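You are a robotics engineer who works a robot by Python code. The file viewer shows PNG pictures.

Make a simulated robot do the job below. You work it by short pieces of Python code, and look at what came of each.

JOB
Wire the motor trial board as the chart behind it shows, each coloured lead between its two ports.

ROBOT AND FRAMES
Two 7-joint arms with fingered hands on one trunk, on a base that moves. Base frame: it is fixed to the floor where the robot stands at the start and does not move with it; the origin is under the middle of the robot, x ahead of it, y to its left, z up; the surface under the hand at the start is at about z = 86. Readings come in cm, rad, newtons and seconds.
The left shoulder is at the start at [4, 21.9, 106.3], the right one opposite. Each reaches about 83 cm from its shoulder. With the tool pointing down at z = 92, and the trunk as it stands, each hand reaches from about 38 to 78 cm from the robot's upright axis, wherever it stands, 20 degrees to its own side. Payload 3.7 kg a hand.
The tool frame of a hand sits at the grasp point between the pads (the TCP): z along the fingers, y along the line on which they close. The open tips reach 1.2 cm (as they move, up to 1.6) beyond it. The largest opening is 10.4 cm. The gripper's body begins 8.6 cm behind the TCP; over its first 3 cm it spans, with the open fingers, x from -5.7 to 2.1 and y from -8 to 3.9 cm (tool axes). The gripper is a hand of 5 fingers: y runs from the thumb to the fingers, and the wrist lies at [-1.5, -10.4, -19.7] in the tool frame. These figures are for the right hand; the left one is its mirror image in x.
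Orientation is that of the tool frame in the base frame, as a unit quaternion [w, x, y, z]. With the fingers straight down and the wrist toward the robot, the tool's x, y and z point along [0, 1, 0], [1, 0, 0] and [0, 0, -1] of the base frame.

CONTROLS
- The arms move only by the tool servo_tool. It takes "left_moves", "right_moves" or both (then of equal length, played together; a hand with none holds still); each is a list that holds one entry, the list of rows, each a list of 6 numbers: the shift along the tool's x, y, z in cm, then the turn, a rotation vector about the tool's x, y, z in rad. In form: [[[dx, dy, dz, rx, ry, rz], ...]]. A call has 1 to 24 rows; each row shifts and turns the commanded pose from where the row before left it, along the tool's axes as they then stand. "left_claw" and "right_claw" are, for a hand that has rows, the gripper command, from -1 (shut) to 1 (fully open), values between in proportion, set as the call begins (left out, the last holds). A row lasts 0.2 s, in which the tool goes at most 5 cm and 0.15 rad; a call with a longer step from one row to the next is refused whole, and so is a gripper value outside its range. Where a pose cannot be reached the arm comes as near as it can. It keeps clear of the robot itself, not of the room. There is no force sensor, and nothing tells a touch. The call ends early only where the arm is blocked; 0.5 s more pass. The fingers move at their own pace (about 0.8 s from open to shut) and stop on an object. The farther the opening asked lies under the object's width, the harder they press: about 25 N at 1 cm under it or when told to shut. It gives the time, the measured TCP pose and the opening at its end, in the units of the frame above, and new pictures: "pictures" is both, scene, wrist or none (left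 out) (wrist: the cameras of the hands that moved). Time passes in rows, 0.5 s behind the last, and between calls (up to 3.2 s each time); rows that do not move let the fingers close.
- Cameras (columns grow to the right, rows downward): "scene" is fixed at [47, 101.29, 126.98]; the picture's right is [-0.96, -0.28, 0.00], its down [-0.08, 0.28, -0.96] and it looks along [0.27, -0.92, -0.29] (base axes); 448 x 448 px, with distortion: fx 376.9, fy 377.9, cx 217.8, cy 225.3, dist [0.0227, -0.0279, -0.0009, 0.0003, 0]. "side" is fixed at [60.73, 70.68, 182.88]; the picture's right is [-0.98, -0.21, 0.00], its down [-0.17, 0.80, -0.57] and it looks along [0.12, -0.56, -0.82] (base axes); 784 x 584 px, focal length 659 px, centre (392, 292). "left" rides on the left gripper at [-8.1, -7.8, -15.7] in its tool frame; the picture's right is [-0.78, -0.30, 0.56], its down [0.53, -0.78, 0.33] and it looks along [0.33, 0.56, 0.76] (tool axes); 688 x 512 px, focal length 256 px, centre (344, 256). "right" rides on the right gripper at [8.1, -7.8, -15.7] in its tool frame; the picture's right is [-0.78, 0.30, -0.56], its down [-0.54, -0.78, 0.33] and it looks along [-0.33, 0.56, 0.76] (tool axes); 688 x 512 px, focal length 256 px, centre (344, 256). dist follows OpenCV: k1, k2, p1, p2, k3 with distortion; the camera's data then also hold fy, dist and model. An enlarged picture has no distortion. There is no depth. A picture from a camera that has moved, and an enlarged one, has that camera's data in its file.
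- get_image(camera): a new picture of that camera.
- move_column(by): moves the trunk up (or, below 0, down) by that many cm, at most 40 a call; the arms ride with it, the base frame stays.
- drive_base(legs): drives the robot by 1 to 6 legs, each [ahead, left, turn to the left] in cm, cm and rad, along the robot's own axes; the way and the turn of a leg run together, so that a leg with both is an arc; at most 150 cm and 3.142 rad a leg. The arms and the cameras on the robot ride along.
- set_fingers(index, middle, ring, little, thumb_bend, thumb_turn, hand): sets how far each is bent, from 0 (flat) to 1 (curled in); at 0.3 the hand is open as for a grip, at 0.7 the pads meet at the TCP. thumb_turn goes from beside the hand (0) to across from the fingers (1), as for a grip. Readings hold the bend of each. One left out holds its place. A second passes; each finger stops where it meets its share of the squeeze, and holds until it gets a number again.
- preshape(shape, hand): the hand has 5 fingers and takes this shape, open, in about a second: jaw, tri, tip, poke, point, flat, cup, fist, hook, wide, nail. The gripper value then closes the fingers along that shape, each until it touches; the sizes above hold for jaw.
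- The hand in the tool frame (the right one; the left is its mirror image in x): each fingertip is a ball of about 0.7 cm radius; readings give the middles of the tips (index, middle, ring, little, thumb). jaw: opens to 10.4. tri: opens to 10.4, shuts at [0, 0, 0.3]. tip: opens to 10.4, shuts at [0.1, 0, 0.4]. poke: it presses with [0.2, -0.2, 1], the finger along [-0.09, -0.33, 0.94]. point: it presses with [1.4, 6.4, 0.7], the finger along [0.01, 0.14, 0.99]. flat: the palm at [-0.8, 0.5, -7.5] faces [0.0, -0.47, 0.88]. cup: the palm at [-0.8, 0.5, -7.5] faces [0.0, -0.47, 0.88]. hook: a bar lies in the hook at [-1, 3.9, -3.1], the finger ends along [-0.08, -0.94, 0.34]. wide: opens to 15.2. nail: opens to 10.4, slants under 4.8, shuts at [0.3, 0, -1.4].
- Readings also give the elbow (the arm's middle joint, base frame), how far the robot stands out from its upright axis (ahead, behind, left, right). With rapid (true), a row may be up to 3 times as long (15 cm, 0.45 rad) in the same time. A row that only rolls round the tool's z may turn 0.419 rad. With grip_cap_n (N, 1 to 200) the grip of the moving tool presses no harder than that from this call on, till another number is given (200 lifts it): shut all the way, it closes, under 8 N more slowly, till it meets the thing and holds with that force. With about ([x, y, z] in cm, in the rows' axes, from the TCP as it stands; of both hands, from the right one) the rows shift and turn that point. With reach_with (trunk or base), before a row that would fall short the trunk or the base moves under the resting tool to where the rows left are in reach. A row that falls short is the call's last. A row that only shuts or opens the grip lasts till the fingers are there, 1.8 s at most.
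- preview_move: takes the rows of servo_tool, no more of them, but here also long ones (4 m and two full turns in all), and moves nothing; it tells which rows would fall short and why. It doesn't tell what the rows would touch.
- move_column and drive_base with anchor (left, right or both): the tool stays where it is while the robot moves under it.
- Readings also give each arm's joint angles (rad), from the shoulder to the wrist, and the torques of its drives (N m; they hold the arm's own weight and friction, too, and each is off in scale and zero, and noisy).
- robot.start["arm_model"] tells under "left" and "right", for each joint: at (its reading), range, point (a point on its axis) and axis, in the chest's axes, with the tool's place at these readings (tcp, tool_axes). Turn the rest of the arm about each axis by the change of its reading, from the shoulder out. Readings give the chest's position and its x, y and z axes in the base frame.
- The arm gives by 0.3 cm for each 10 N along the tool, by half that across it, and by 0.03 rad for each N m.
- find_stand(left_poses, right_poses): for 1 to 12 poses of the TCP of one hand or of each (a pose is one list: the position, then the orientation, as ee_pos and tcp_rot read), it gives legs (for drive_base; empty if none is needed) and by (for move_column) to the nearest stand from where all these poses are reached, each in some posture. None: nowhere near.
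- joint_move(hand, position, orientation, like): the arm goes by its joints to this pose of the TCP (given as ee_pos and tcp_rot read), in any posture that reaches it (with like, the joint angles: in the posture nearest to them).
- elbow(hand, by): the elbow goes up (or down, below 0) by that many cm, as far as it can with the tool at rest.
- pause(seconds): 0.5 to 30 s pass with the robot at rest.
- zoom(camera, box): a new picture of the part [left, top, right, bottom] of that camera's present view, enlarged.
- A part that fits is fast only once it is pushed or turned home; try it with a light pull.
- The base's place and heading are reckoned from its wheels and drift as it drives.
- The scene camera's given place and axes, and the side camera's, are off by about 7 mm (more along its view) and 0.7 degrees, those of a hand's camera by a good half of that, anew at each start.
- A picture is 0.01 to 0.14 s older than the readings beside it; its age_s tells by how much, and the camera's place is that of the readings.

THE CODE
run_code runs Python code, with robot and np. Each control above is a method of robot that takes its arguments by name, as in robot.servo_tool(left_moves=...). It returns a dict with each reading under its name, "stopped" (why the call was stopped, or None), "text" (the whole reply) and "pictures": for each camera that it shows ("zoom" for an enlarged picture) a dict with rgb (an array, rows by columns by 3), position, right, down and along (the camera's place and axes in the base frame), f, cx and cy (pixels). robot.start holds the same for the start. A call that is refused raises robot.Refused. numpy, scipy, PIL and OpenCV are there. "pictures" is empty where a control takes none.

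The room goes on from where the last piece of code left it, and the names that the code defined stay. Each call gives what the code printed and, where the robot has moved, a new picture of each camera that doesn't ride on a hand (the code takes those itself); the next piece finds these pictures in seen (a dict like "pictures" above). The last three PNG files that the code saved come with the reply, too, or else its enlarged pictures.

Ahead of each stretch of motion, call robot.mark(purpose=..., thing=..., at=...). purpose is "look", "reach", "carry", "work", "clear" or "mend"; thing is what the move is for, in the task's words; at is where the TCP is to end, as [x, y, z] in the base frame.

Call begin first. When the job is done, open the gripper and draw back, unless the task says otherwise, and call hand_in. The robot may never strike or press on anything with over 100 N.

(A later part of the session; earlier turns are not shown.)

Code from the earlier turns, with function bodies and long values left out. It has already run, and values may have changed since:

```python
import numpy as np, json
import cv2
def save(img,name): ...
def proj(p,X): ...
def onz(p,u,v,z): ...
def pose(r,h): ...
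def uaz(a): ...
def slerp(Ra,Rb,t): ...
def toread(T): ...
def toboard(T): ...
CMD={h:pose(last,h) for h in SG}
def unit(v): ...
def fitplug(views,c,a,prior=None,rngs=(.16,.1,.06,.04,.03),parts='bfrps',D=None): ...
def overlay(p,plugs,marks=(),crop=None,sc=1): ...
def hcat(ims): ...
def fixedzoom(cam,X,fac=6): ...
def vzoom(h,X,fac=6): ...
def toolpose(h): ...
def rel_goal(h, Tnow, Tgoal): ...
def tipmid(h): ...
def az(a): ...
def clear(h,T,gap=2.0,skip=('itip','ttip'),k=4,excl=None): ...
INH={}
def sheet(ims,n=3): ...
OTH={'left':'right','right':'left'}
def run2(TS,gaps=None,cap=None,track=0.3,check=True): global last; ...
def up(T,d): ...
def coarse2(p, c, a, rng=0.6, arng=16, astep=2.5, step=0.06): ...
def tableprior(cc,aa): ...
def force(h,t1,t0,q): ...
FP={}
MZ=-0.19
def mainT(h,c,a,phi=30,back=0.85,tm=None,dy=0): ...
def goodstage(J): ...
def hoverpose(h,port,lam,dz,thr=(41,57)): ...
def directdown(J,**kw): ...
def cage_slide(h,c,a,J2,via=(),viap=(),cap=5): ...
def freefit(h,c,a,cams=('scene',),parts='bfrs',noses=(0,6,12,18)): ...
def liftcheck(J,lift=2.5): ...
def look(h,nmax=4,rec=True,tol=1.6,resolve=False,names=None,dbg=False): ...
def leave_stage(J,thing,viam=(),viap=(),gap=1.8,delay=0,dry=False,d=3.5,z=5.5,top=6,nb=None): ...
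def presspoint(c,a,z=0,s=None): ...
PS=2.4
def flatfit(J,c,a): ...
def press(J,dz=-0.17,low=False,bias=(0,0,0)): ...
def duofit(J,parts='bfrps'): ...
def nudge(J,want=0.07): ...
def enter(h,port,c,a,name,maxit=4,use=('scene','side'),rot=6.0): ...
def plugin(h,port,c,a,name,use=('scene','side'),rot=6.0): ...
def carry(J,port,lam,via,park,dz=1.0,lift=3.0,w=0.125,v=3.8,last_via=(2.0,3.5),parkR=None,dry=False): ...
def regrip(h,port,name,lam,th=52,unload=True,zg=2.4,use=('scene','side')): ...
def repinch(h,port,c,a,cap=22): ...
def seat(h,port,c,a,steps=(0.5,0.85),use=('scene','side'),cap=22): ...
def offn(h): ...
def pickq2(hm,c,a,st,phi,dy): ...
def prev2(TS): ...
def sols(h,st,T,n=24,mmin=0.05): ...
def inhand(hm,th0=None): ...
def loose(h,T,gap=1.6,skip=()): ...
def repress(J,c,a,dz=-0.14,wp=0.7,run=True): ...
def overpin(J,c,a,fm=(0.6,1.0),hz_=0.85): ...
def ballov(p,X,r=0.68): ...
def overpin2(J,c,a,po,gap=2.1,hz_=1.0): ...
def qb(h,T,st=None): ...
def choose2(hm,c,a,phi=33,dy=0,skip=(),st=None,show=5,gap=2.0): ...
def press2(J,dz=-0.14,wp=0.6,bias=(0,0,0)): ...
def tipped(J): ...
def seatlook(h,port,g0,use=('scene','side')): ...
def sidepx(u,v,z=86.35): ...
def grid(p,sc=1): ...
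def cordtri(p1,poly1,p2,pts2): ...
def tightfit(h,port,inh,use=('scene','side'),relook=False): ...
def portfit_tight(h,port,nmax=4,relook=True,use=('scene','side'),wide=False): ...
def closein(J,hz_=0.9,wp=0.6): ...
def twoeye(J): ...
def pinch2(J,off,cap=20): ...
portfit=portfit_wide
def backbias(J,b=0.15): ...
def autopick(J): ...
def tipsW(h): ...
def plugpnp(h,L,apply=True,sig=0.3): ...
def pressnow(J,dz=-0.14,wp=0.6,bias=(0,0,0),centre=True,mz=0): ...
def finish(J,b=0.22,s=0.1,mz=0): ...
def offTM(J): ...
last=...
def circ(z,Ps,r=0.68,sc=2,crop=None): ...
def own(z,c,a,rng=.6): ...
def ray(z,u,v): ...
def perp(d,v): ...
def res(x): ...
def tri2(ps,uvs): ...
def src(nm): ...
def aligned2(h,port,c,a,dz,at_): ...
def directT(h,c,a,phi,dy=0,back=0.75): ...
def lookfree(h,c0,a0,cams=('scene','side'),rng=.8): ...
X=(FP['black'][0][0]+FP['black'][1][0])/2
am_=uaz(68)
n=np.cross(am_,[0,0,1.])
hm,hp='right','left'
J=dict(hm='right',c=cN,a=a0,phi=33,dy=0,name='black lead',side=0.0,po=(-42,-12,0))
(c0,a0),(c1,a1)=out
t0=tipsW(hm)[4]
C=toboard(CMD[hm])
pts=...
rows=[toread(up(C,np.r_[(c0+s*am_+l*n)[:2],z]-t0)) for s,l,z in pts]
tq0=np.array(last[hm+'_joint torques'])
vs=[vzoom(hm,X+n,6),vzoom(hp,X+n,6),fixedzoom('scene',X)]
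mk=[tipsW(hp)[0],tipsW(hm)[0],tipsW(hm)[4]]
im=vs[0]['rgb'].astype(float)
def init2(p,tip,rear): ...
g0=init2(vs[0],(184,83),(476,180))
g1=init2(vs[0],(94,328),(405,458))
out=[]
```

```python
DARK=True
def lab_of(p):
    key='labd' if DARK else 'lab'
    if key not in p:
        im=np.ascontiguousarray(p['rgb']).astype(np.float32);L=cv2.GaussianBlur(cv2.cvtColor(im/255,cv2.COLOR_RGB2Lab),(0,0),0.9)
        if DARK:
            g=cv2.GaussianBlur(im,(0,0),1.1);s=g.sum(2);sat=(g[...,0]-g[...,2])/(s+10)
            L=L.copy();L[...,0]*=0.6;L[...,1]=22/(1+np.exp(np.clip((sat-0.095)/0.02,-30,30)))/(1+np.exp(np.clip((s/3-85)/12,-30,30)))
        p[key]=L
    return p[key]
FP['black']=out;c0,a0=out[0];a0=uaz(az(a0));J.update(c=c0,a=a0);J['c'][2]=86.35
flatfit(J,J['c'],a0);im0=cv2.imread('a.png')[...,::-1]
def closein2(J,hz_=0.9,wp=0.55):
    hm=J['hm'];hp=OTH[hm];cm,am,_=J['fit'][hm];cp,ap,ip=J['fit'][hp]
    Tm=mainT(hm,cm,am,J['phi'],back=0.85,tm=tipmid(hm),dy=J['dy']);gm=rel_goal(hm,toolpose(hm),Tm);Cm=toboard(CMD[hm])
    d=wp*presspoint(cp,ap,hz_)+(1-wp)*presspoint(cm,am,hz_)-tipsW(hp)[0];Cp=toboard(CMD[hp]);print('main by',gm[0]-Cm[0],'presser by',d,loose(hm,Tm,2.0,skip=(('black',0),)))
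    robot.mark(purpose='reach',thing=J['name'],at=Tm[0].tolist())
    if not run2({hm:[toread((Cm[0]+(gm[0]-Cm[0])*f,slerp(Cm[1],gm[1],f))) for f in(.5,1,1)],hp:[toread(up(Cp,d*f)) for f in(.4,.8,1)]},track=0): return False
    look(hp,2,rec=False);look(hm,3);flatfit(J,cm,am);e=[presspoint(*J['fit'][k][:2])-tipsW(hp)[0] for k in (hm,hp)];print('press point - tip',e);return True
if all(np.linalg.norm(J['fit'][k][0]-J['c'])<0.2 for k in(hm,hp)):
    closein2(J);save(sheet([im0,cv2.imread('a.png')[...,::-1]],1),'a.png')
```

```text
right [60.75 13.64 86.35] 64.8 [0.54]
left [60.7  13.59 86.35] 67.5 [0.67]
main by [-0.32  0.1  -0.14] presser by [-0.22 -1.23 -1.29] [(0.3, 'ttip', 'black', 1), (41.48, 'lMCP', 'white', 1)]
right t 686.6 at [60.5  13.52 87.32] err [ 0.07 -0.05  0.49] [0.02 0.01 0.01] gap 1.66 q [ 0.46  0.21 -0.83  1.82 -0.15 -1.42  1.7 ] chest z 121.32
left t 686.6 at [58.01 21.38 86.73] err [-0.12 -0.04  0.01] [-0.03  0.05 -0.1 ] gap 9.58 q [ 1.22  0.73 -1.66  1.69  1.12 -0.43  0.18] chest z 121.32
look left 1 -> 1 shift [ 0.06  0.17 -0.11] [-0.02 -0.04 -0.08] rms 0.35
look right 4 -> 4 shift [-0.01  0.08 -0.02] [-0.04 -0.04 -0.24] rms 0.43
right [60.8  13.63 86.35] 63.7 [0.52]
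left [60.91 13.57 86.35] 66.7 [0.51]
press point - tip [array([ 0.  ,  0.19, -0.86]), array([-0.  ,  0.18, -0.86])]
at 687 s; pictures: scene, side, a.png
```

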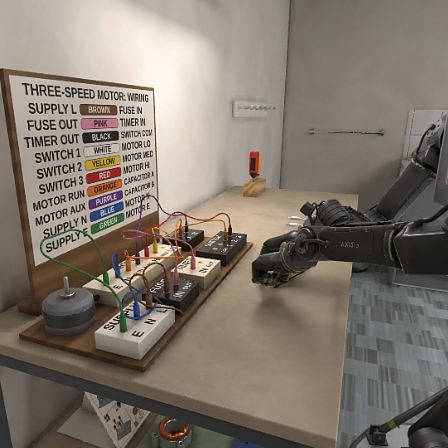

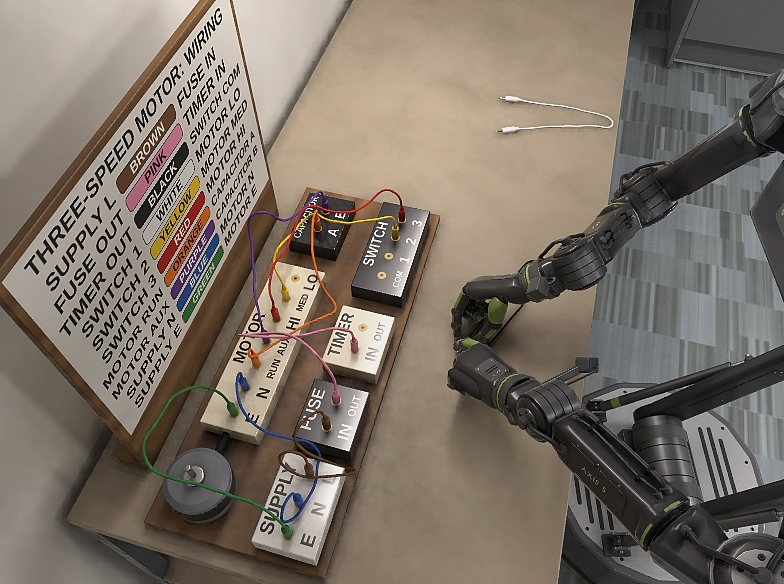

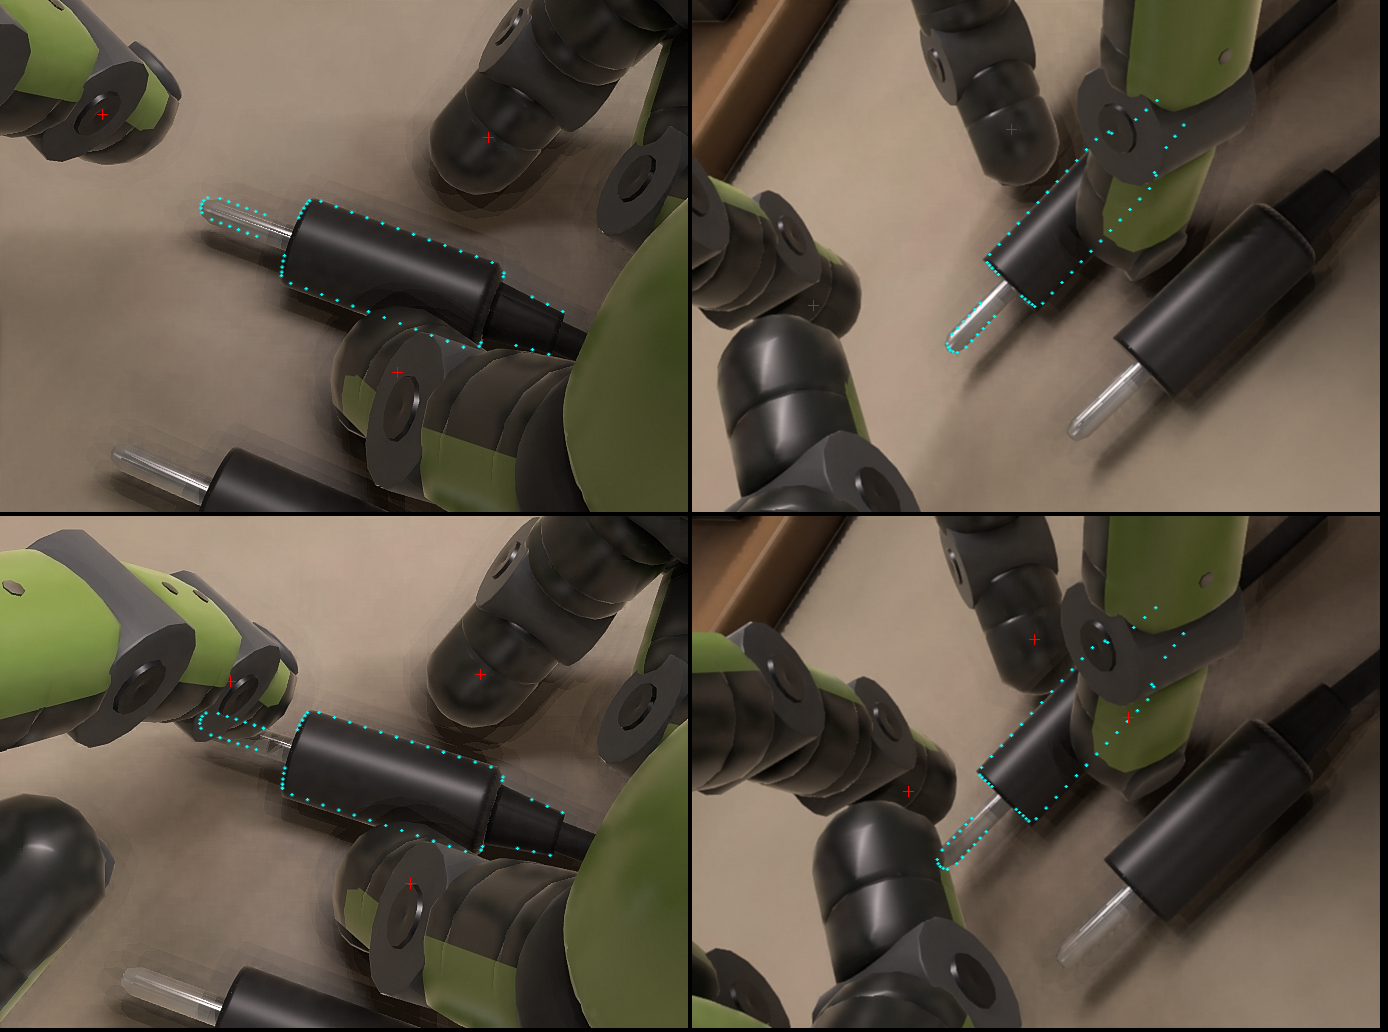

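```python
print(last['right_elbow'],last['right_joint torques'],tq0,last['right_fingertips'],last['left_elbow'])
print(force(hm,last[hm+'_joint torques'],tq0,np.array(last[hm+'_joint angles'])))
T=toolpose(hm);print(T[0],toboard(CMD[hm])[0],toboard(pose(last,hm))[0],clear(hm,T,1.9,k=4),tipsW(hm));print('wrist',T[0]+T[1]@[-1.5,-10.4,-19.7])
save(robot.zoom(camera='side',box=[430,80,784,344])['pictures']['zoom']['rgb'],'a.png')
save(robot.zoom(camera='scene',box=[240,130,448,338])['pictures']['zoom']['rgb'],'b.png')
save(robot.get_image(camera='left')['pictures']['left']['rgb'],'c.png')
```

```text
[33.67, -17.83, 93.81] [9.15, -1.89, 2.25, 4.02, -0.43, -0.27, -0.36] [11.97 -2.97  3.21  5.79 -0.81  0.15 -0.13] [[0.02, 1.48, 0.38], [-0.82, -0.37, -4.82], [-2.47, -0.64, -5.49], [-3.72, -0.82, -6.33], [0.04, -1.53, 0.35]] [27.64, 51.06, 112.72]
[0.7  0.53 4.98]
[60.51 12.76 87.2 ] [60.43 12.71 86.69] [60.5  12.66 87.18] [(1.6, 'iDIP', 'table'), (1.71, 'lPIP', 'table'), (1.84, 'tIP', 'table'), (2.26, 'rPIP', 'table')] [array([61.95, 12.34, 86.9 ]), array([58.76,  9.92, 90.79]), array([57.77,  8.45, 90.45]), array([56.97,  7.17, 90.47]), array([59.23, 13.62, 86.93])]
wrist [ 45.97   6.33 102.88]
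at 687 s; pictures: a.png, b.png, c.png
```

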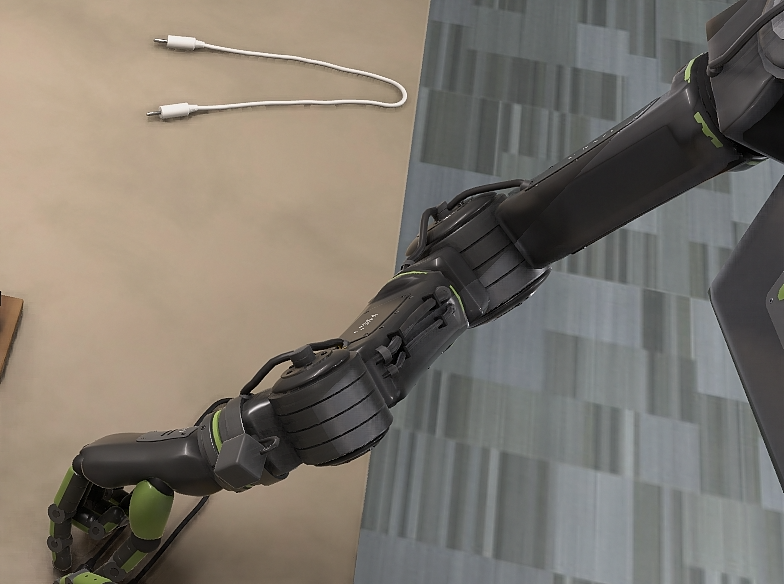

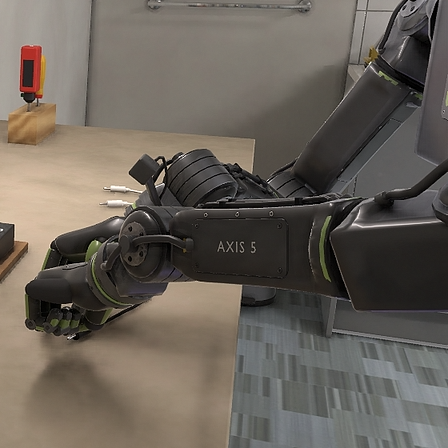

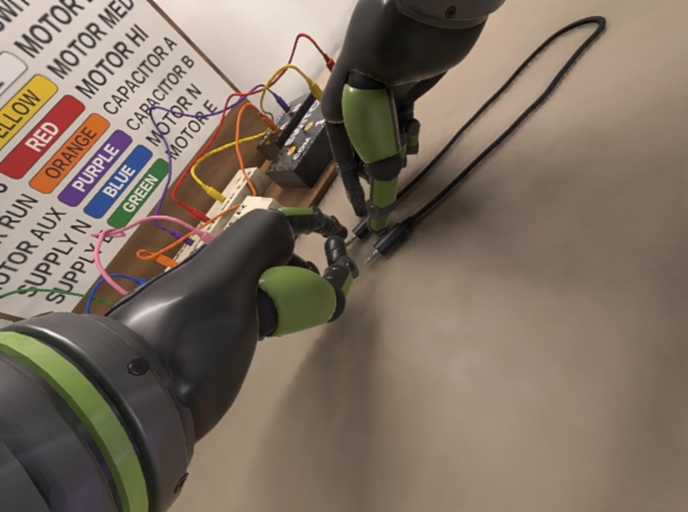

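```python
cm,am,_=J['fit']['right'];Ps=[tipsW('left')[0],tipsW('right')[0],tipsW('right')[4]]
zm=vzoom('right',cm+am*1.2,6);zp=vzoom('left',cm+am*1.2,6);print(MZ,PS)
def crop2(z,P,Ps,w=300):
    im=circ(z,Ps);u=(proj(z,P)*2).astype(int);im=np.pad(im,((w,w),(w,w),(0,0)));return im[u[1]:u[1]+2*w,u[0]:u[0]+2*w],u-w
(i1,o1),(i2,o2)=crop2(zm,Ps[0],Ps),crop2(zp,Ps[0],Ps);save(hcat([i1,i2]),'a.png');print(o1,o2)
```

```text
-0.19 2.4
[233  66] [180 215]
at 687 s; pictures: a.png
```

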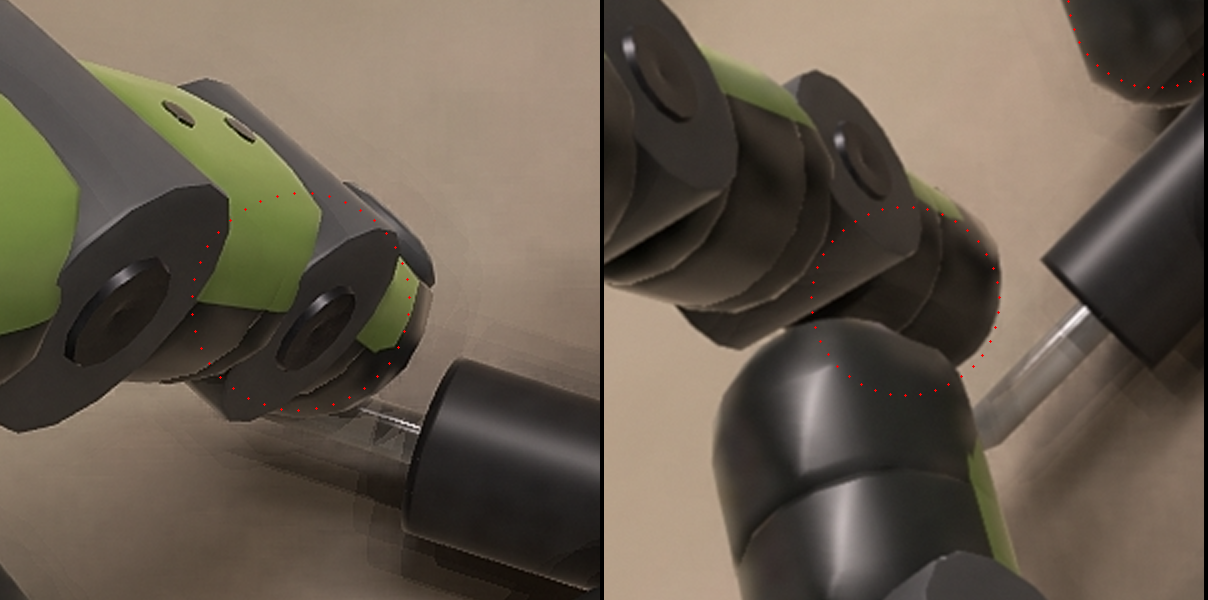

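```python
INH['right']=(np.array([0.43,-0.1,0.79]),unit(np.array([0.68,-0.03,0.73])))
ok=finish(J,b=0.04,s=0.12,mz=0.47);print(J['off'],J['along'])
```

```text
presser by [ 0.02  0.31 -1.  ] main by [-0.01  0.14  0.32]
left t 688.4 at [58.11 21.9  85.91] err [-0.04  0.17  0.19] [-0.14  0.   -0.1 ] gap 9.58 q [ 1.21  0.73 -1.67  1.67  1.14 -0.41  0.15] chest z 121.24
right t 688.4 at [60.44 13.63 87.28] err [ 0.02 -0.08  0.12] [-0.04  0.1   0.03] gap 1.88 q [ 0.46  0.2  -0.83  1.81 -0.15 -1.42  1.7 ] chest z 121.24
look left 2 -> 2 shift [ 0.07  0.13 -0.07] [-0.05 -0.06 -0.1 ] rms 0.49
look right 4 -> 4 shift [0.12 0.15 0.04] [ 0.12 -0.15 -0.16] rms 0.55
plug [60.89 13.78 86.72] az 63.6 [0.68] | axis - tips [-0.  0. -0.] along 0.85 yaw 1.1 presser [-0.05  0.37  0.76]
[60.97 13.77 86.55] az 66.6 nose 9.7 [0.68 0.39] axis-tips [ 0.09 -0.09 -0.27] along 0.89
nose 15.3 az 65.0 [array([0.61]), array([0.49])] planes 31 deg apart axis - tips [-0.   -0.01 -0.05] along 0.84
right t 690.3 at [60.44 13.62 87.23] err [ 0.02 -0.09  0.07] [-0.04  0.1   0.03] gap 0.51 q [ 0.46  0.2  -0.83  1.81 -0.15 -1.42  1.7 ] chest z 121.24
tips [0.17 0.95 0.33] [-0.1  -1.07  0.15] apart 2.05
right t 691.5 at [60.35 13.68 89.86] err [-0.07 -0.03  0.2 ] [-0.04  0.1   0.03] gap 0.74 q [ 0.5   0.2  -0.83  1.86 -0.12 -1.5   1.68] chest z 121.22
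left t 691.5 at [56.32 23.   89.66] err [-0.23 -0.16 -0.06] [-0.14  0.   -0.1 ] gap 0.0 q [ 1.29  0.83 -1.68  1.8   1.16 -0.46  0.18] chest z 121.22
tips [0.17 0.95 0.33] [ 0.1  -1.34  0.2 ] apart 2.29
in hand [ 0.54 -0.18  0.75] [0.66 0.02 0.75] th 49 along 0.63 [0.61]
picked True
[-0.  0. -0.] 0.8470859690165058
at 692 s; pictures: scene, side, a.png
```

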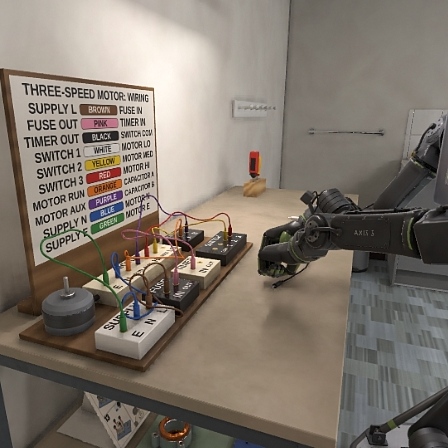

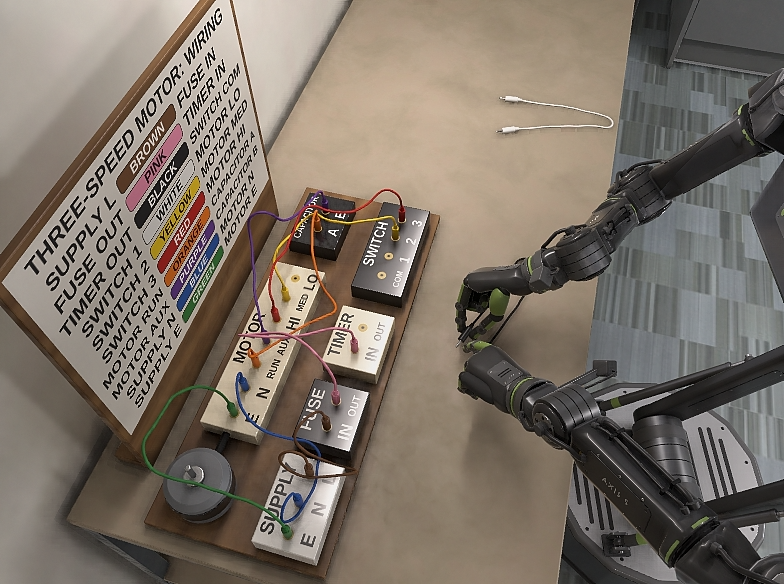

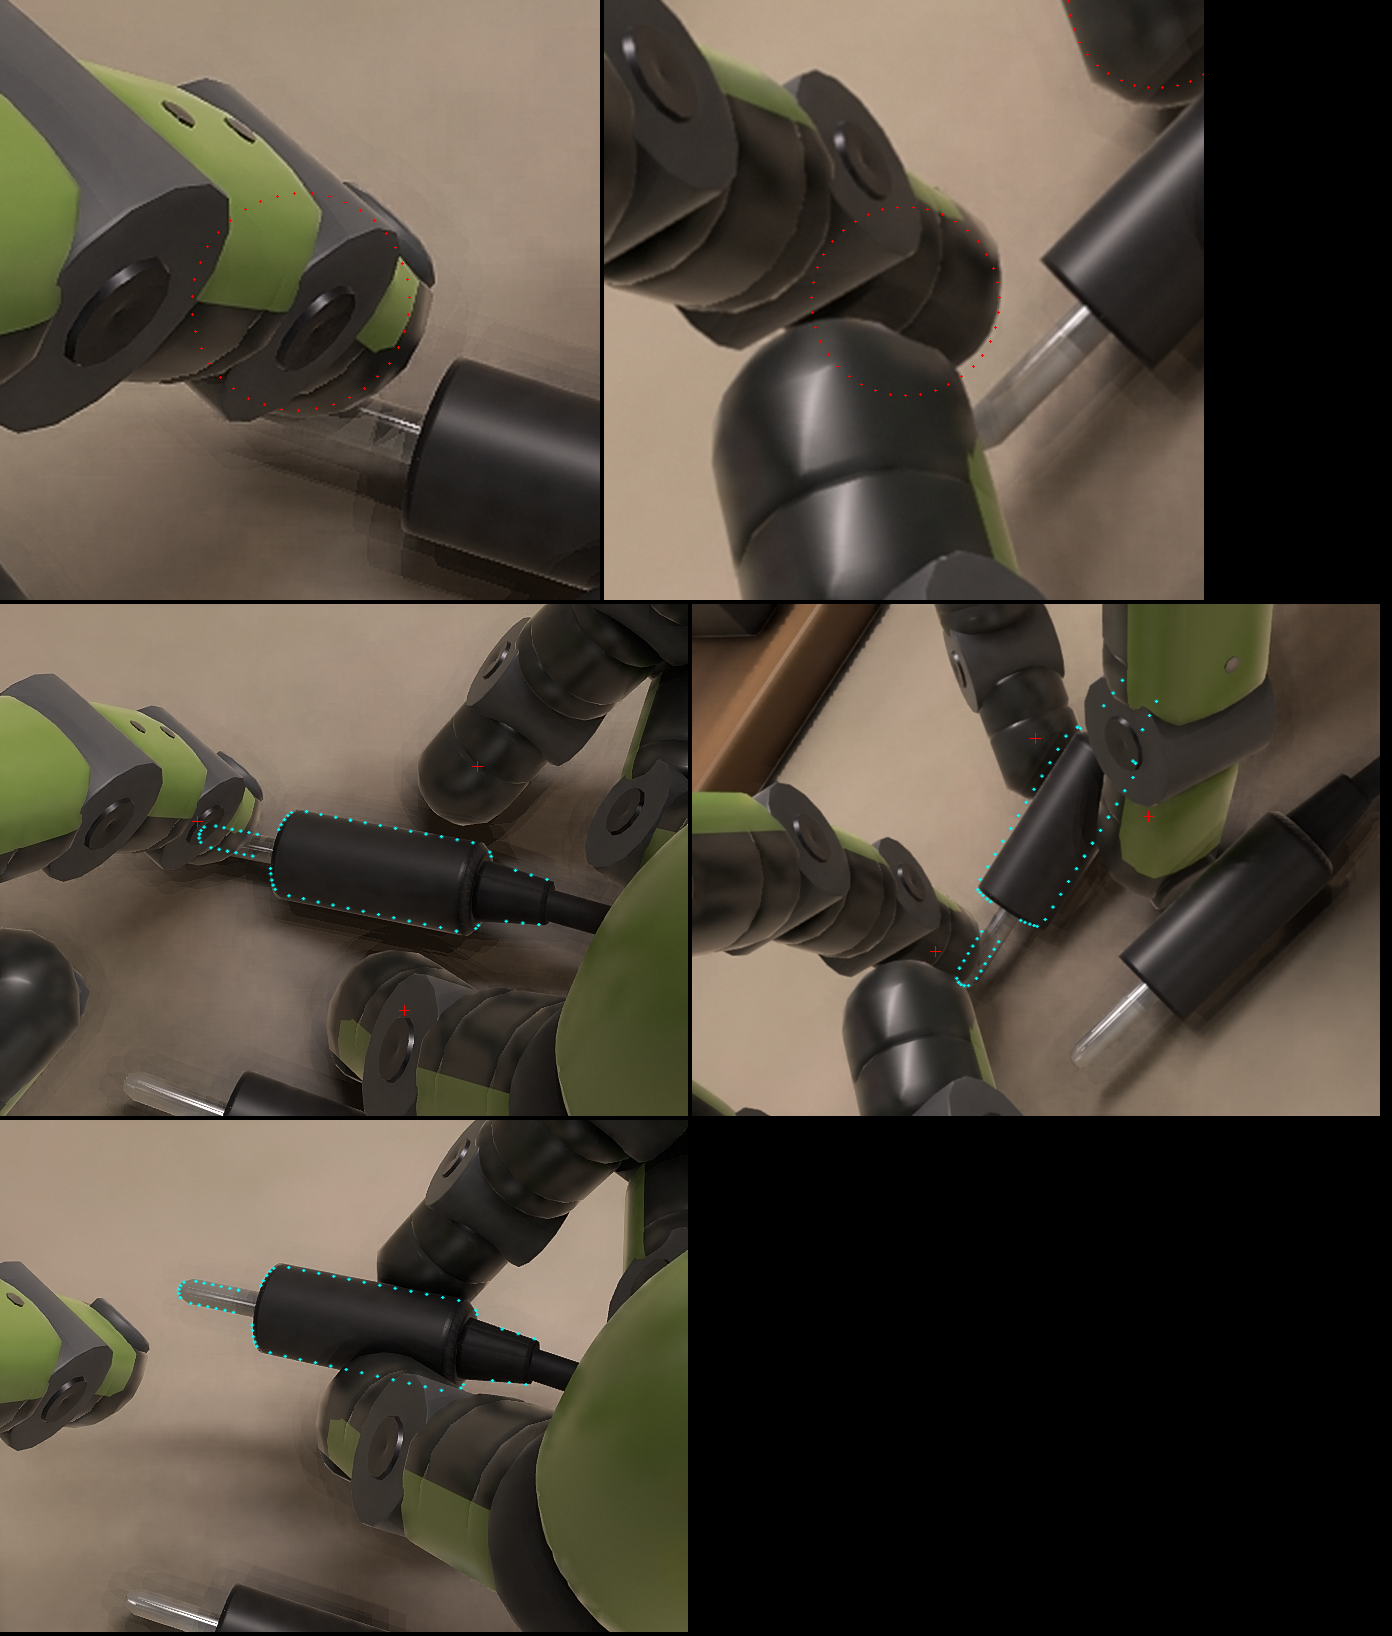

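```python
h='right';print(last['left_fingertips'],last['left_shape'])
for l in(155,162,170,178):
    H=hoverpose(h,'SW_COM',l,1.0);print(l,[round(float(qb(h,up(H,z))),2) for z in(0,-3.6)],clear(h,up(H,-2.5),1.7,k=3))
ok=carry(J,'SW_COM',164,via=[((63.5,12,97),.35),((70,8,100),.8)],park=[-6,9,9],lift=3,v=3.4,last_via=(2.0,3.0))
if ok:
    print(last['right_elbow']);c,a,im=portfit(h,'SW_COM');save(im,'a.png')
```

```text
[[-1.42, 6.29, -0.01], [1.03, -0.66, -5.78], [2.55, -1.0, -6.31], [3.67, -0.99, -6.69], [-1.82, 3.04, -2.66]] point
155 [0.89, 0.87] [(1.14, 'itip', 'SW_3'), (1.14, 'ttip', 'SW_3'), (1.96, 'iDIP', 'SW_3')]
162 [0.93, 0.91] [(1.14, 'itip', 'SW_3'), (1.14, 'ttip', 'SW_3'), (1.96, 'iDIP', 'SW_3')]
170 [0.97, 0.95] [(1.14, 'itip', 'SW_3'), (1.14, 'ttip', 'SW_3'), (1.96, 'iDIP', 'SW_3')]
178 [1.0, 0.97] [(1.14, 'itip', 'SW_3'), (1.14, 'ttip', 'SW_3'), (1.96, 'iDIP', 'SW_3')]
clear at seat [(1.17, 'ttip', 'SW_3'), (1.3, 'itip', 'SW_3'), (2.17, 'iDIP', 'SW_3')] q 0.98
rows 19
  hands apart min [9.  3.4] at [0 0] room {'right': ((3.56, 'ttip', 'SW_3'), 18), 'left': ((6.98, 'mDIP', 'table'), 0)}
right t 695.9 at [76.34  6.78 95.13] err [-0.09  0.13 -0.01] [-0.2   0.04 -0.09] gap 0.59 q [ 1.16  0.54 -1.28  1.47  0.65 -0.79 -0.24] chest z 121.28
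left t 695.9 at [50.48 32.23 98.85] err [-0.03  0.08  0.14] [-0.03  0.05 -0.1 ] gap 0.0 q [ 1.45  1.21 -1.61  2.02  1.62 -0.6  -0.21] chest z 121.28
tips [0.17 0.95 0.33] [ 0.02 -1.33  0.24] apart 2.29
[46.02, -25.42, 110.65]
look right 2 -> 3 shift [-0.12  0.08 -0.03] [ 0.16  0.02 -0.07] rms 0.74
in hand [ 0.44 -0.13  0.91] [0.68 0.01 0.73] th 47 off [-0.12  0.05  0.11] along 0.69 [0.67 0.72 0.38] 
 tip-port [-0.09  0.03  0.83] axis [-0.02  0.04 -1.  ]
at 696 s; pictures: scene, side, a.png
```

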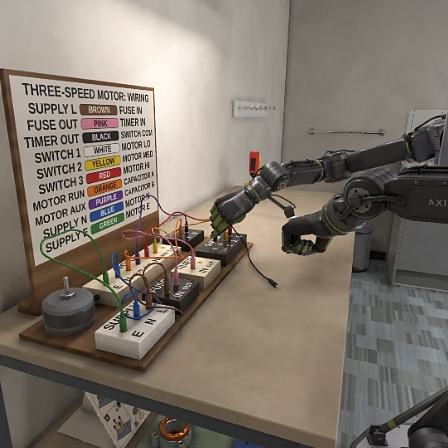

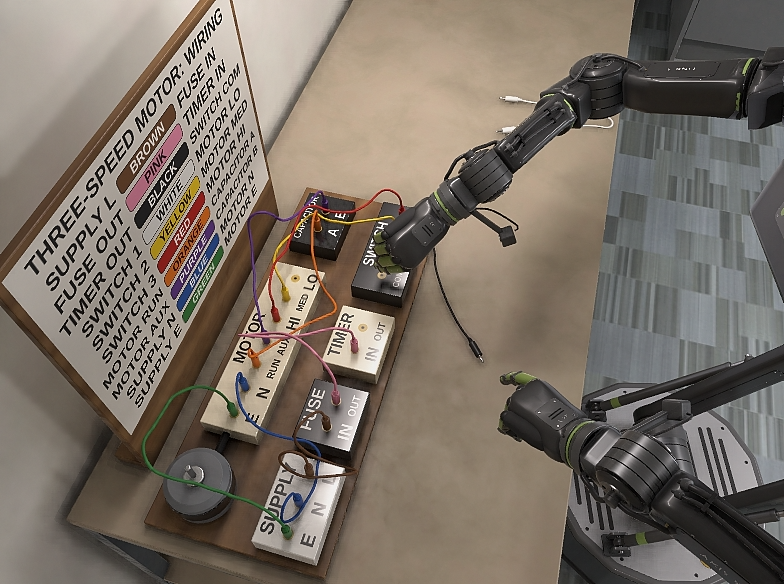

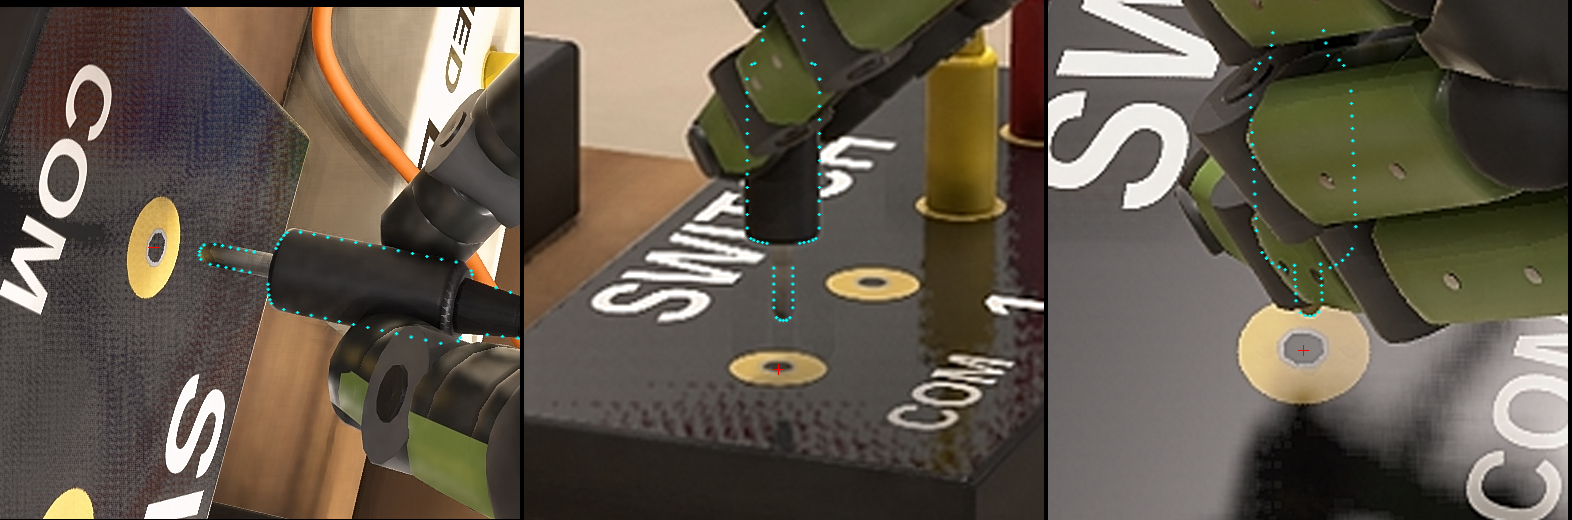

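```python
ok,c,a=plugin(h,'SW_COM',c,a,'black lead',use=('scene',),rot=8)
```

```text
right t 696.4 at [76.52  6.72 94.66] err [0.03 0.06 0.15] [-0.03  0.01 -0.02] gap 0.59 q [ 1.15  0.54 -1.28  1.46  0.64 -0.78 -0.24] chest z 121.28
look right 2 -> 3 shift [-0.16  0.13 -0.05] [0.01 0.03 0.01] rms 0.59
in hand [ 0.44 -0.13  0.91] [0.69 0.   0.73] th 47 off [-0.13  0.05  0.12] along 0.70 [0.75 0.75] 
 tip-port [-0.05 -0.01  0.33] axis [-0.02  0.04 -1.  ]
right t 697.9 at [76.52  6.58 94.05] err [ 0.   -0.09  0.32] [-0.03  0.01 -0.02] gap 0.59 q [ 1.13  0.54 -1.28  1.45  0.63 -0.77 -0.24] chest z 121.28
look right 2 -> 3 shift [-0.09  0.18  0.07] [-0.   -0.   -0.02] rms 0.50
in hand [ 0.41 -0.11  0.95] [0.68 0.   0.74] th 47 off [-0.16  0.08  0.14] along 0.70 [0.64 0.72] 
 tip-port [-0.   -0.01 -0.32] axis [-0.01  0.03 -1.  ]
right t 699.0 at [76.51  6.94 92.89] err [0.06 0.27 0.74] [ 0.21 -0.28  0.2 ] gap 0.53 q [ 1.11  0.53 -1.28  1.43  0.61 -0.74 -0.24] chest z 121.45
look right 2 -> 3 shift [-0.21  0.1  -0.01] [ 0.01  0.02 -0.02] rms 0.55
  gap 0.48 top leans [4.  1.8] [0.59 0.68] off [ 0.24  0.07 -0.02] along 0.38 read-cmd [0.06 0.27 0.74] fgap 0.53 | others [(np.float64(0.48), np.float64(0.59)), (np.float64(-0.11), np.float64(0.57)), (np.float64(0.2), np.float64(0.41)), (np.float64(0.36), np.float64(0.57)), (np.float64(0.49), np.float64(0.52)), (np.float64(0.5), np.float64(0.59)), (np.float64(0.87), np.float64(0.41))]
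right t 699.6 at [76.23  6.81 92.3 ] err [0.06 0.31 1.  ] [ 0.39 -0.53  0.29] gap 0.53 q [ 1.1   0.53 -1.28  1.44  0.59 -0.73 -0.23] chest z 121.45
look right 2 -> 3 shift [-0.1   0.14  0.01] [-0.02  0.   -0.09] rms 0.49
  gap 0.00 top leans [-0.3  0.8] [0.61 0.52] off [0.21 0.04 0.  ] along 0.32 read-cmd [0.06 0.31 1.  ] fgap 0.53 | others [(np.float64(-0.13), np.float64(0.59)), (np.float64(0.0), np.float64(0.61)), (np.float64(0.15), np.float64(0.45)), (np.float64(0.18), np.float64(0.41)), (np.float64(0.5), np.float64(0.2)), (np.float64(0.63), np.float64(0.23)), (np.float64(0.83), np.float64(0.27))]
  force [-3.02  2.13 14.74]
right t 700.5 at [76.23  6.73 92.59] err [ 0.01 -0.17 -0.24] [-0.16  0.14  0.04] gap 0.53 q [ 1.11  0.53 -1.28  1.45  0.61 -0.76 -0.23] chest z 121.54
look right 2 -> 3 shift [-0.16  0.07 -0.11] [ 0.03  0.02 -0.11] rms 0.62
  gap 0.06 top leans [ 2.1 -2.3] [0.57 0.55] off [ 0.33  0.04 -0.01] along 0.36 read-cmd [ 0.   -0.17 -0.24] fgap 0.53 | others [(np.float64(-0.16), np.float64(0.57)), (np.float64(0.04), np.float64(0.55)), (np.float64(0.06), np.float64(0.57)), (np.float64(0.19), np.float64(0.39)), (np.float64(0.44), np.float64(0.3)), (np.float64(0.48), np.float64(0.23)), (np.float64(0.87), np.float64(0.23))]
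entered True gap 0.06 ['CAP_B', 'M_AUX', 'M_RUN', 'CAP_A', 'SUP_E', 'M_E', 'SW_2', 'M_MED', 'SUP_N', 'M_N', 'FUSE_IN', 'SUP_L', 'SW_3', 'M_HI', 'TIM_IN', 'FUSE_OUT', 'SW_COM']
at 701 s; pictures: scene, side, a.png
```

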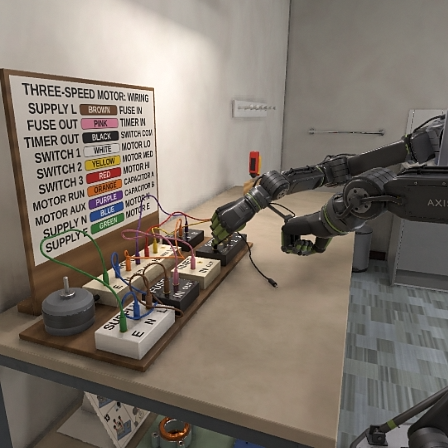

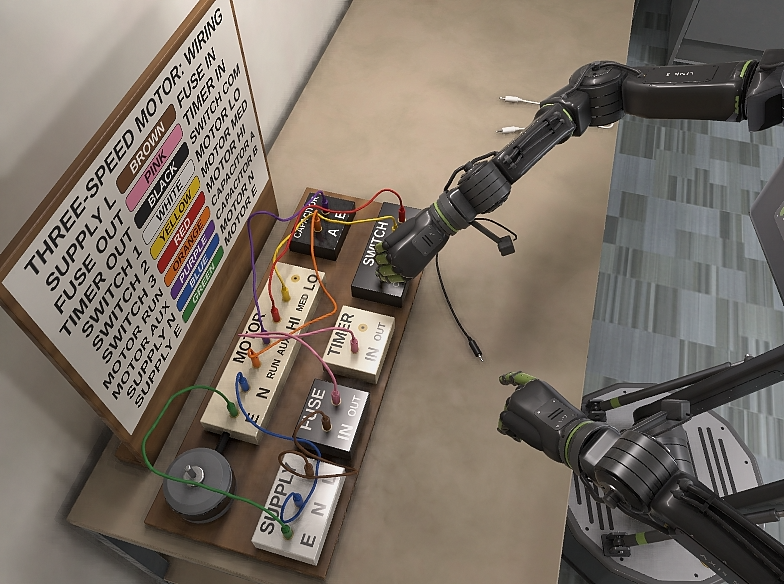

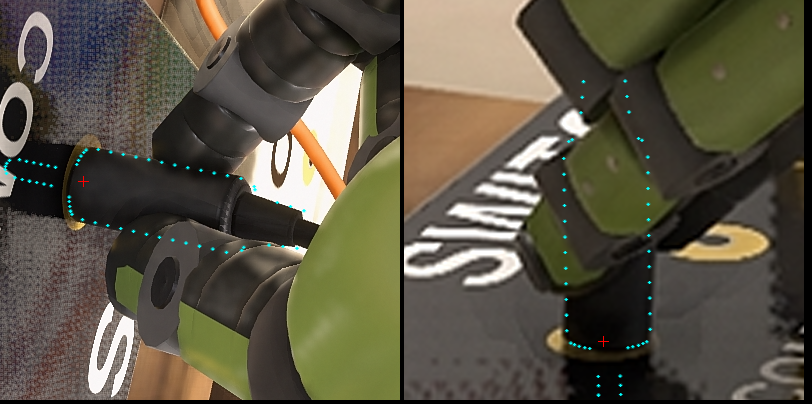

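```python
g=sidepx(476,349);look('left',3,rec=False)
vs=[fixedzoom('side',g),fixedzoom('scene',g),vzoom('left',g,6)]
cc,aa=coarse2(vs[0],np.r_[g[:2],86.35],uaz(128),.8,20);cc,aa,inl=fitplug(vs,cc,aa,rngs=(.25,.15,.1,.06,.04,.03));print(cc,aa,az(aa),inl)
save(hcat([overlay(p,[(cc,aa)],crop=(cc,200),sc=s) for p,s in zip(vs,(1.5,1.5,1))]),'a.png')
save(hcat([robot.get_image(camera=k)['pictures'][k]['rgb'] for k in ('left','right')]),'b.png')
cB=np.r_[cc[:2],86.35];aB=uaz(az(aa));FP['black']=[(cB,aB)]
for phi in(33,25): choose2('right',cB,aB,phi,0,skip=('black',))
```

```text
look left 2 -> 2 shift [ 0.12  0.22 -0.15] [ 0.03 -0.06 -0.1 ] rms 0.32
[58.83 14.35 86.36] [-0.58  0.81  0.01] 125.59235591430983 [0.69 0.75 0.77]
main q 0.98 [(1.48, 'iDIP', 'table')] [(33.59, 'wrist', 'white', 1)]
   (np.float64(1.65), (15, -12, 0), 0.5, 1.56, 0.94)
   (np.float64(1.6), (15, -4, 0), 0.51, 1.86, 0.94)
   (np.float64(1.59), (0, -12, 0), 0.44, 1.56, 0.81)
   (np.float64(1.57), (15, -4, 15), 0.45, 1.7, 0.94)
   (np.float64(1.57), (0, -4, 0), 0.47, 1.86, 0.81)
main q 0.92 [(1.56, 'iDIP', 'table')] [(36.09, 'wrist', 'white', 1)]
   (np.float64(1.63), (15, -12, 0), 0.5, 1.56, 0.94)
   (np.float64(1.58), (15, -4, 0), 0.51, 1.86, 0.94)
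   (np.float64(1.56), (0, -12, 0), 0.44, 1.56, 0.81)
   (np.float64(1.55), (0, -4, 0), 0.47, 1.86, 0.81)
   (np.float64(1.54), (15, -12, 15), 0.45, 0.89, 0.94)
at 701 s; pictures: a.png, b.png
```

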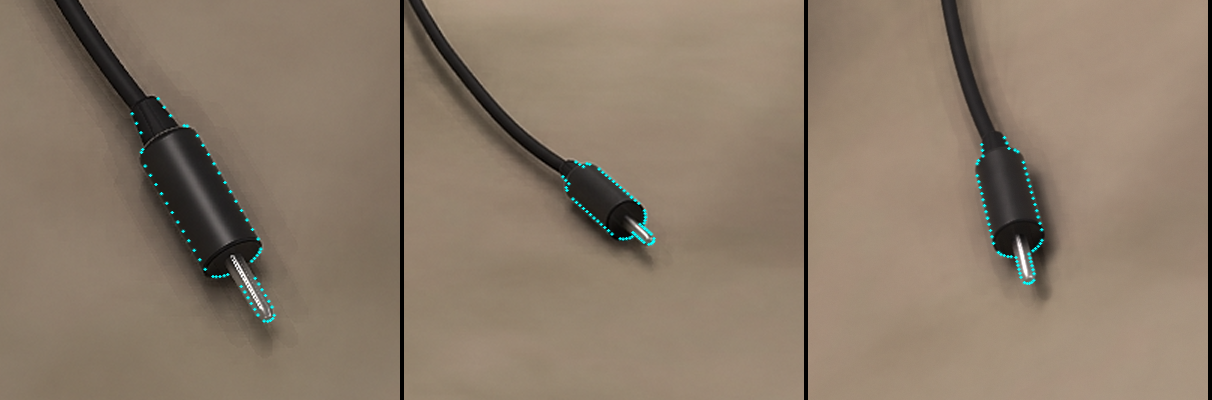

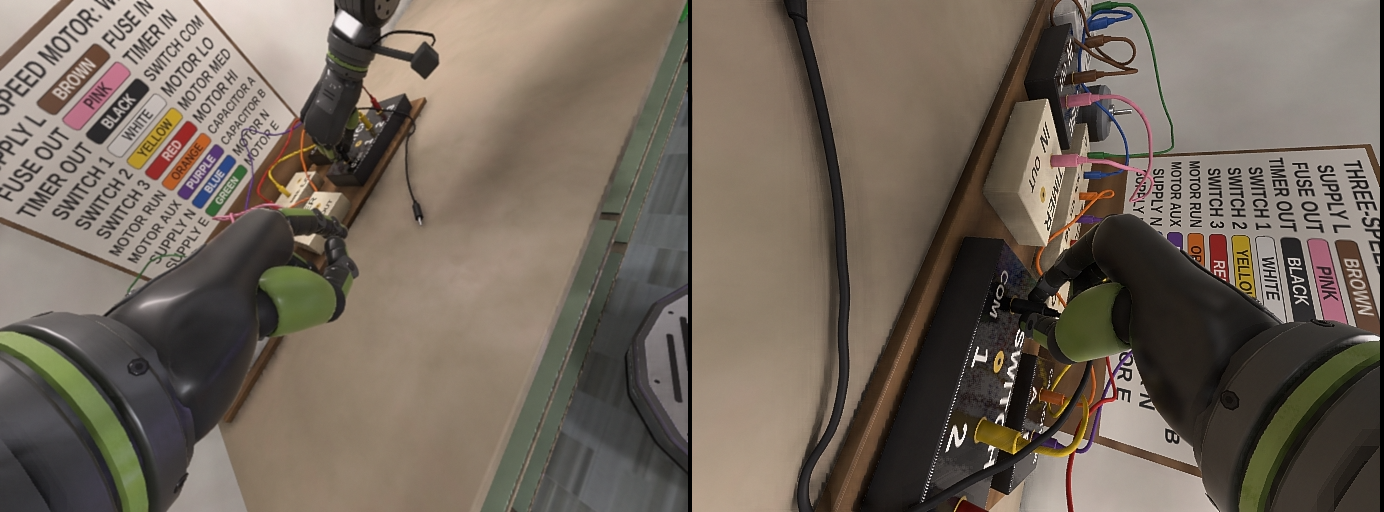

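```python
MZ=-0.07
J=dict(hm='right',c=cB,a=aB,phi=33,dy=0,name='black lead',side=0.0,po=(12,-12,0))
ok=leave_stage(J,'black lead',viam=[((64,11,98),.5)],gap=2.0,d=3.5,z=5.0,top=6);print(ok and goodstage(J),last['right_elbow'],last['left_elbow'])
```

```text
hands apart min [7.6 1.9] at [14 15] room {'right': ((0.19, 'ttip', 'plug SW_COM'), 0), 'left': ((3.26, 'mDIP', 'table'), 15)}
right t 704.3 at [59.29 14.54 89.1 ] err [-0.08 -0.05 -0.04] [-0.07  0.01 -0.14] gap 2.28 q [ 0.78  0.49 -0.93  1.59  1.1  -0.92  0.53] chest z 121.19
left t 704.3 at [51.25 17.38 87.18] err [ 0.07  0.13 -0.05] [ 0.06  0.12 -0.04] gap 0.0 q [ 1.05  0.48 -1.64  2.08  0.16 -1.6   1.65] chest z 121.19
look left 0 -> 0 shift [ 0.09  0.24 -0.14] [0. 0. 0.] rms 0.00
look right 3 -> 3 shift [0.13 0.04 0.05] [ 0.05 -0.06 -0.14] rms 0.84
right [58.87 14.36 86.35] 126.0 [0.54]
left [59.06 14.38 86.35] 124.9 [0.44]
True [40.92, -25.19, 101.66] [31.08, 44.71, 106.63]
at 704 s; pictures: scene, side, a.png
```

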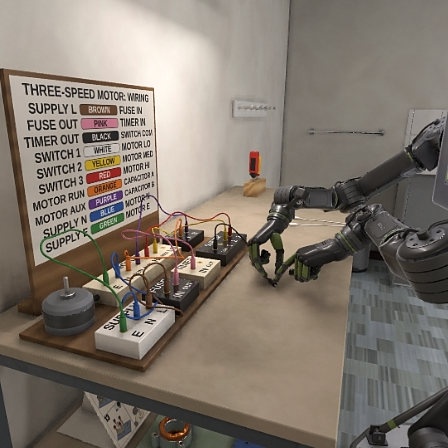

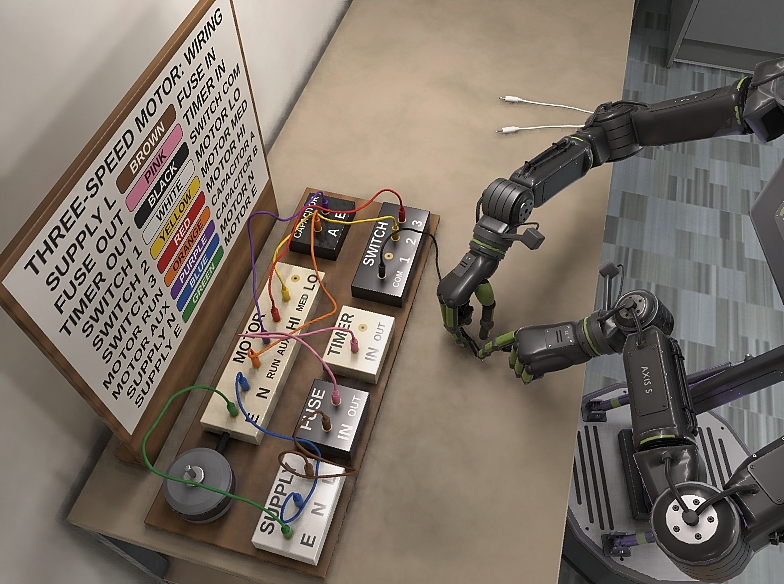

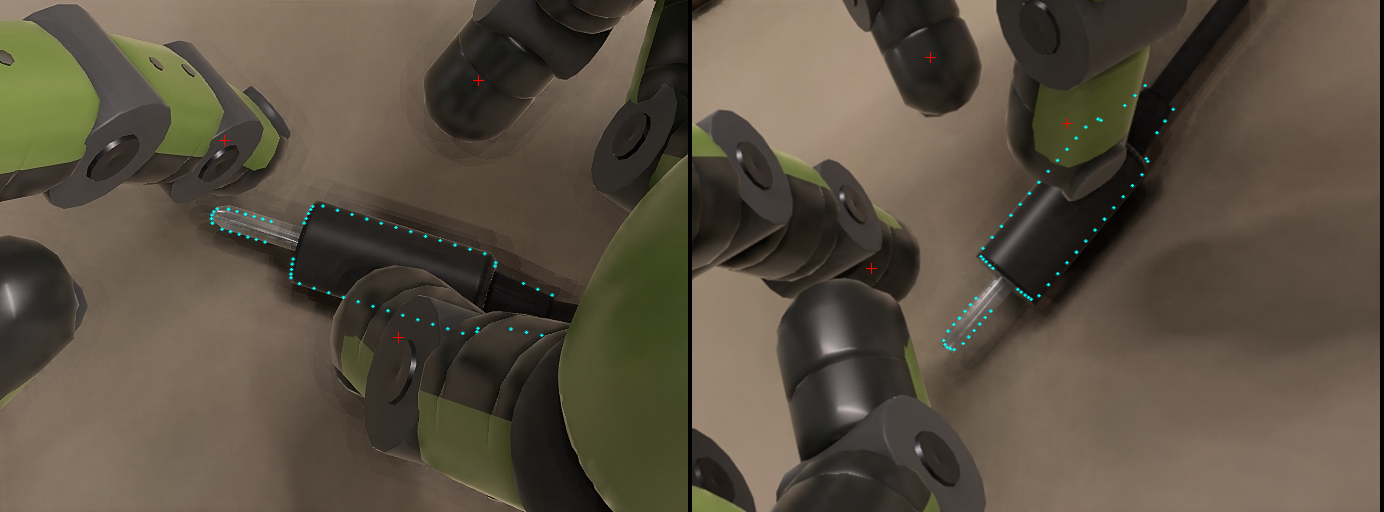

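```python
ok=closein(J,wp=0.5);print(ok);im0=cv2.imread('a.png')[...,::-1]
def ballcheck(J):
    global zm,zp,o1,o2,Ps
    hm=J['hm'];hp=OTH[hm];cm,am,_=J['fit'][hm];Ps=[tipsW(hp)[0],tipsW(hm)[0],tipsW(hm)[4]]
    zm=vzoom(hm,cm+am*1.2,6);zp=vzoom(hp,cm+am*1.2,6);(i1,o1),(i2,o2)=crop2(zm,Ps[0],Ps),crop2(zp,Ps[0],Ps);print(Ps);return hcat([i1,i2])
save(ballcheck(J),'b.png')
```

```text
right t 706.1 at [59.32 14.47 87.31] err [0.03 0.02 0.07] [-0.14  0.01  0.03] gap 2.28 q [ 0.75  0.48 -0.94  1.55  1.11 -0.89  0.48] chest z 121.19
left t 706.1 at [51.1 17.  86.7] err [-0.04 -0.05  0.1 ] [ 0.04  0.09 -0.03] gap 0.0 q [ 1.04  0.47 -1.65  2.07  0.15 -1.59  1.65] chest z 121.19
look left 0 -> 0 shift [ 0.09  0.24 -0.14] [0. 0. 0.] rms 0.00
look right 3 -> 3 shift [0.17 0.2  0.03] [-0.07 -0.02 -0.28] rms 0.91
right [58.88 14.4  86.35] 125.5 [0.56]
left [58.94 14.4  86.35] 125.8 [0.48]
press point - tip [array([ 0.02, -0.03, -0.86]), array([ 0.07, -0.03, -0.86])]
True
[array([57.47, 16.38, 87.65]), array([60.73, 15.  , 87.11]), array([57.83, 12.83, 87.07])]
at 706 s; pictures: scene, side, a.png, b.png
```

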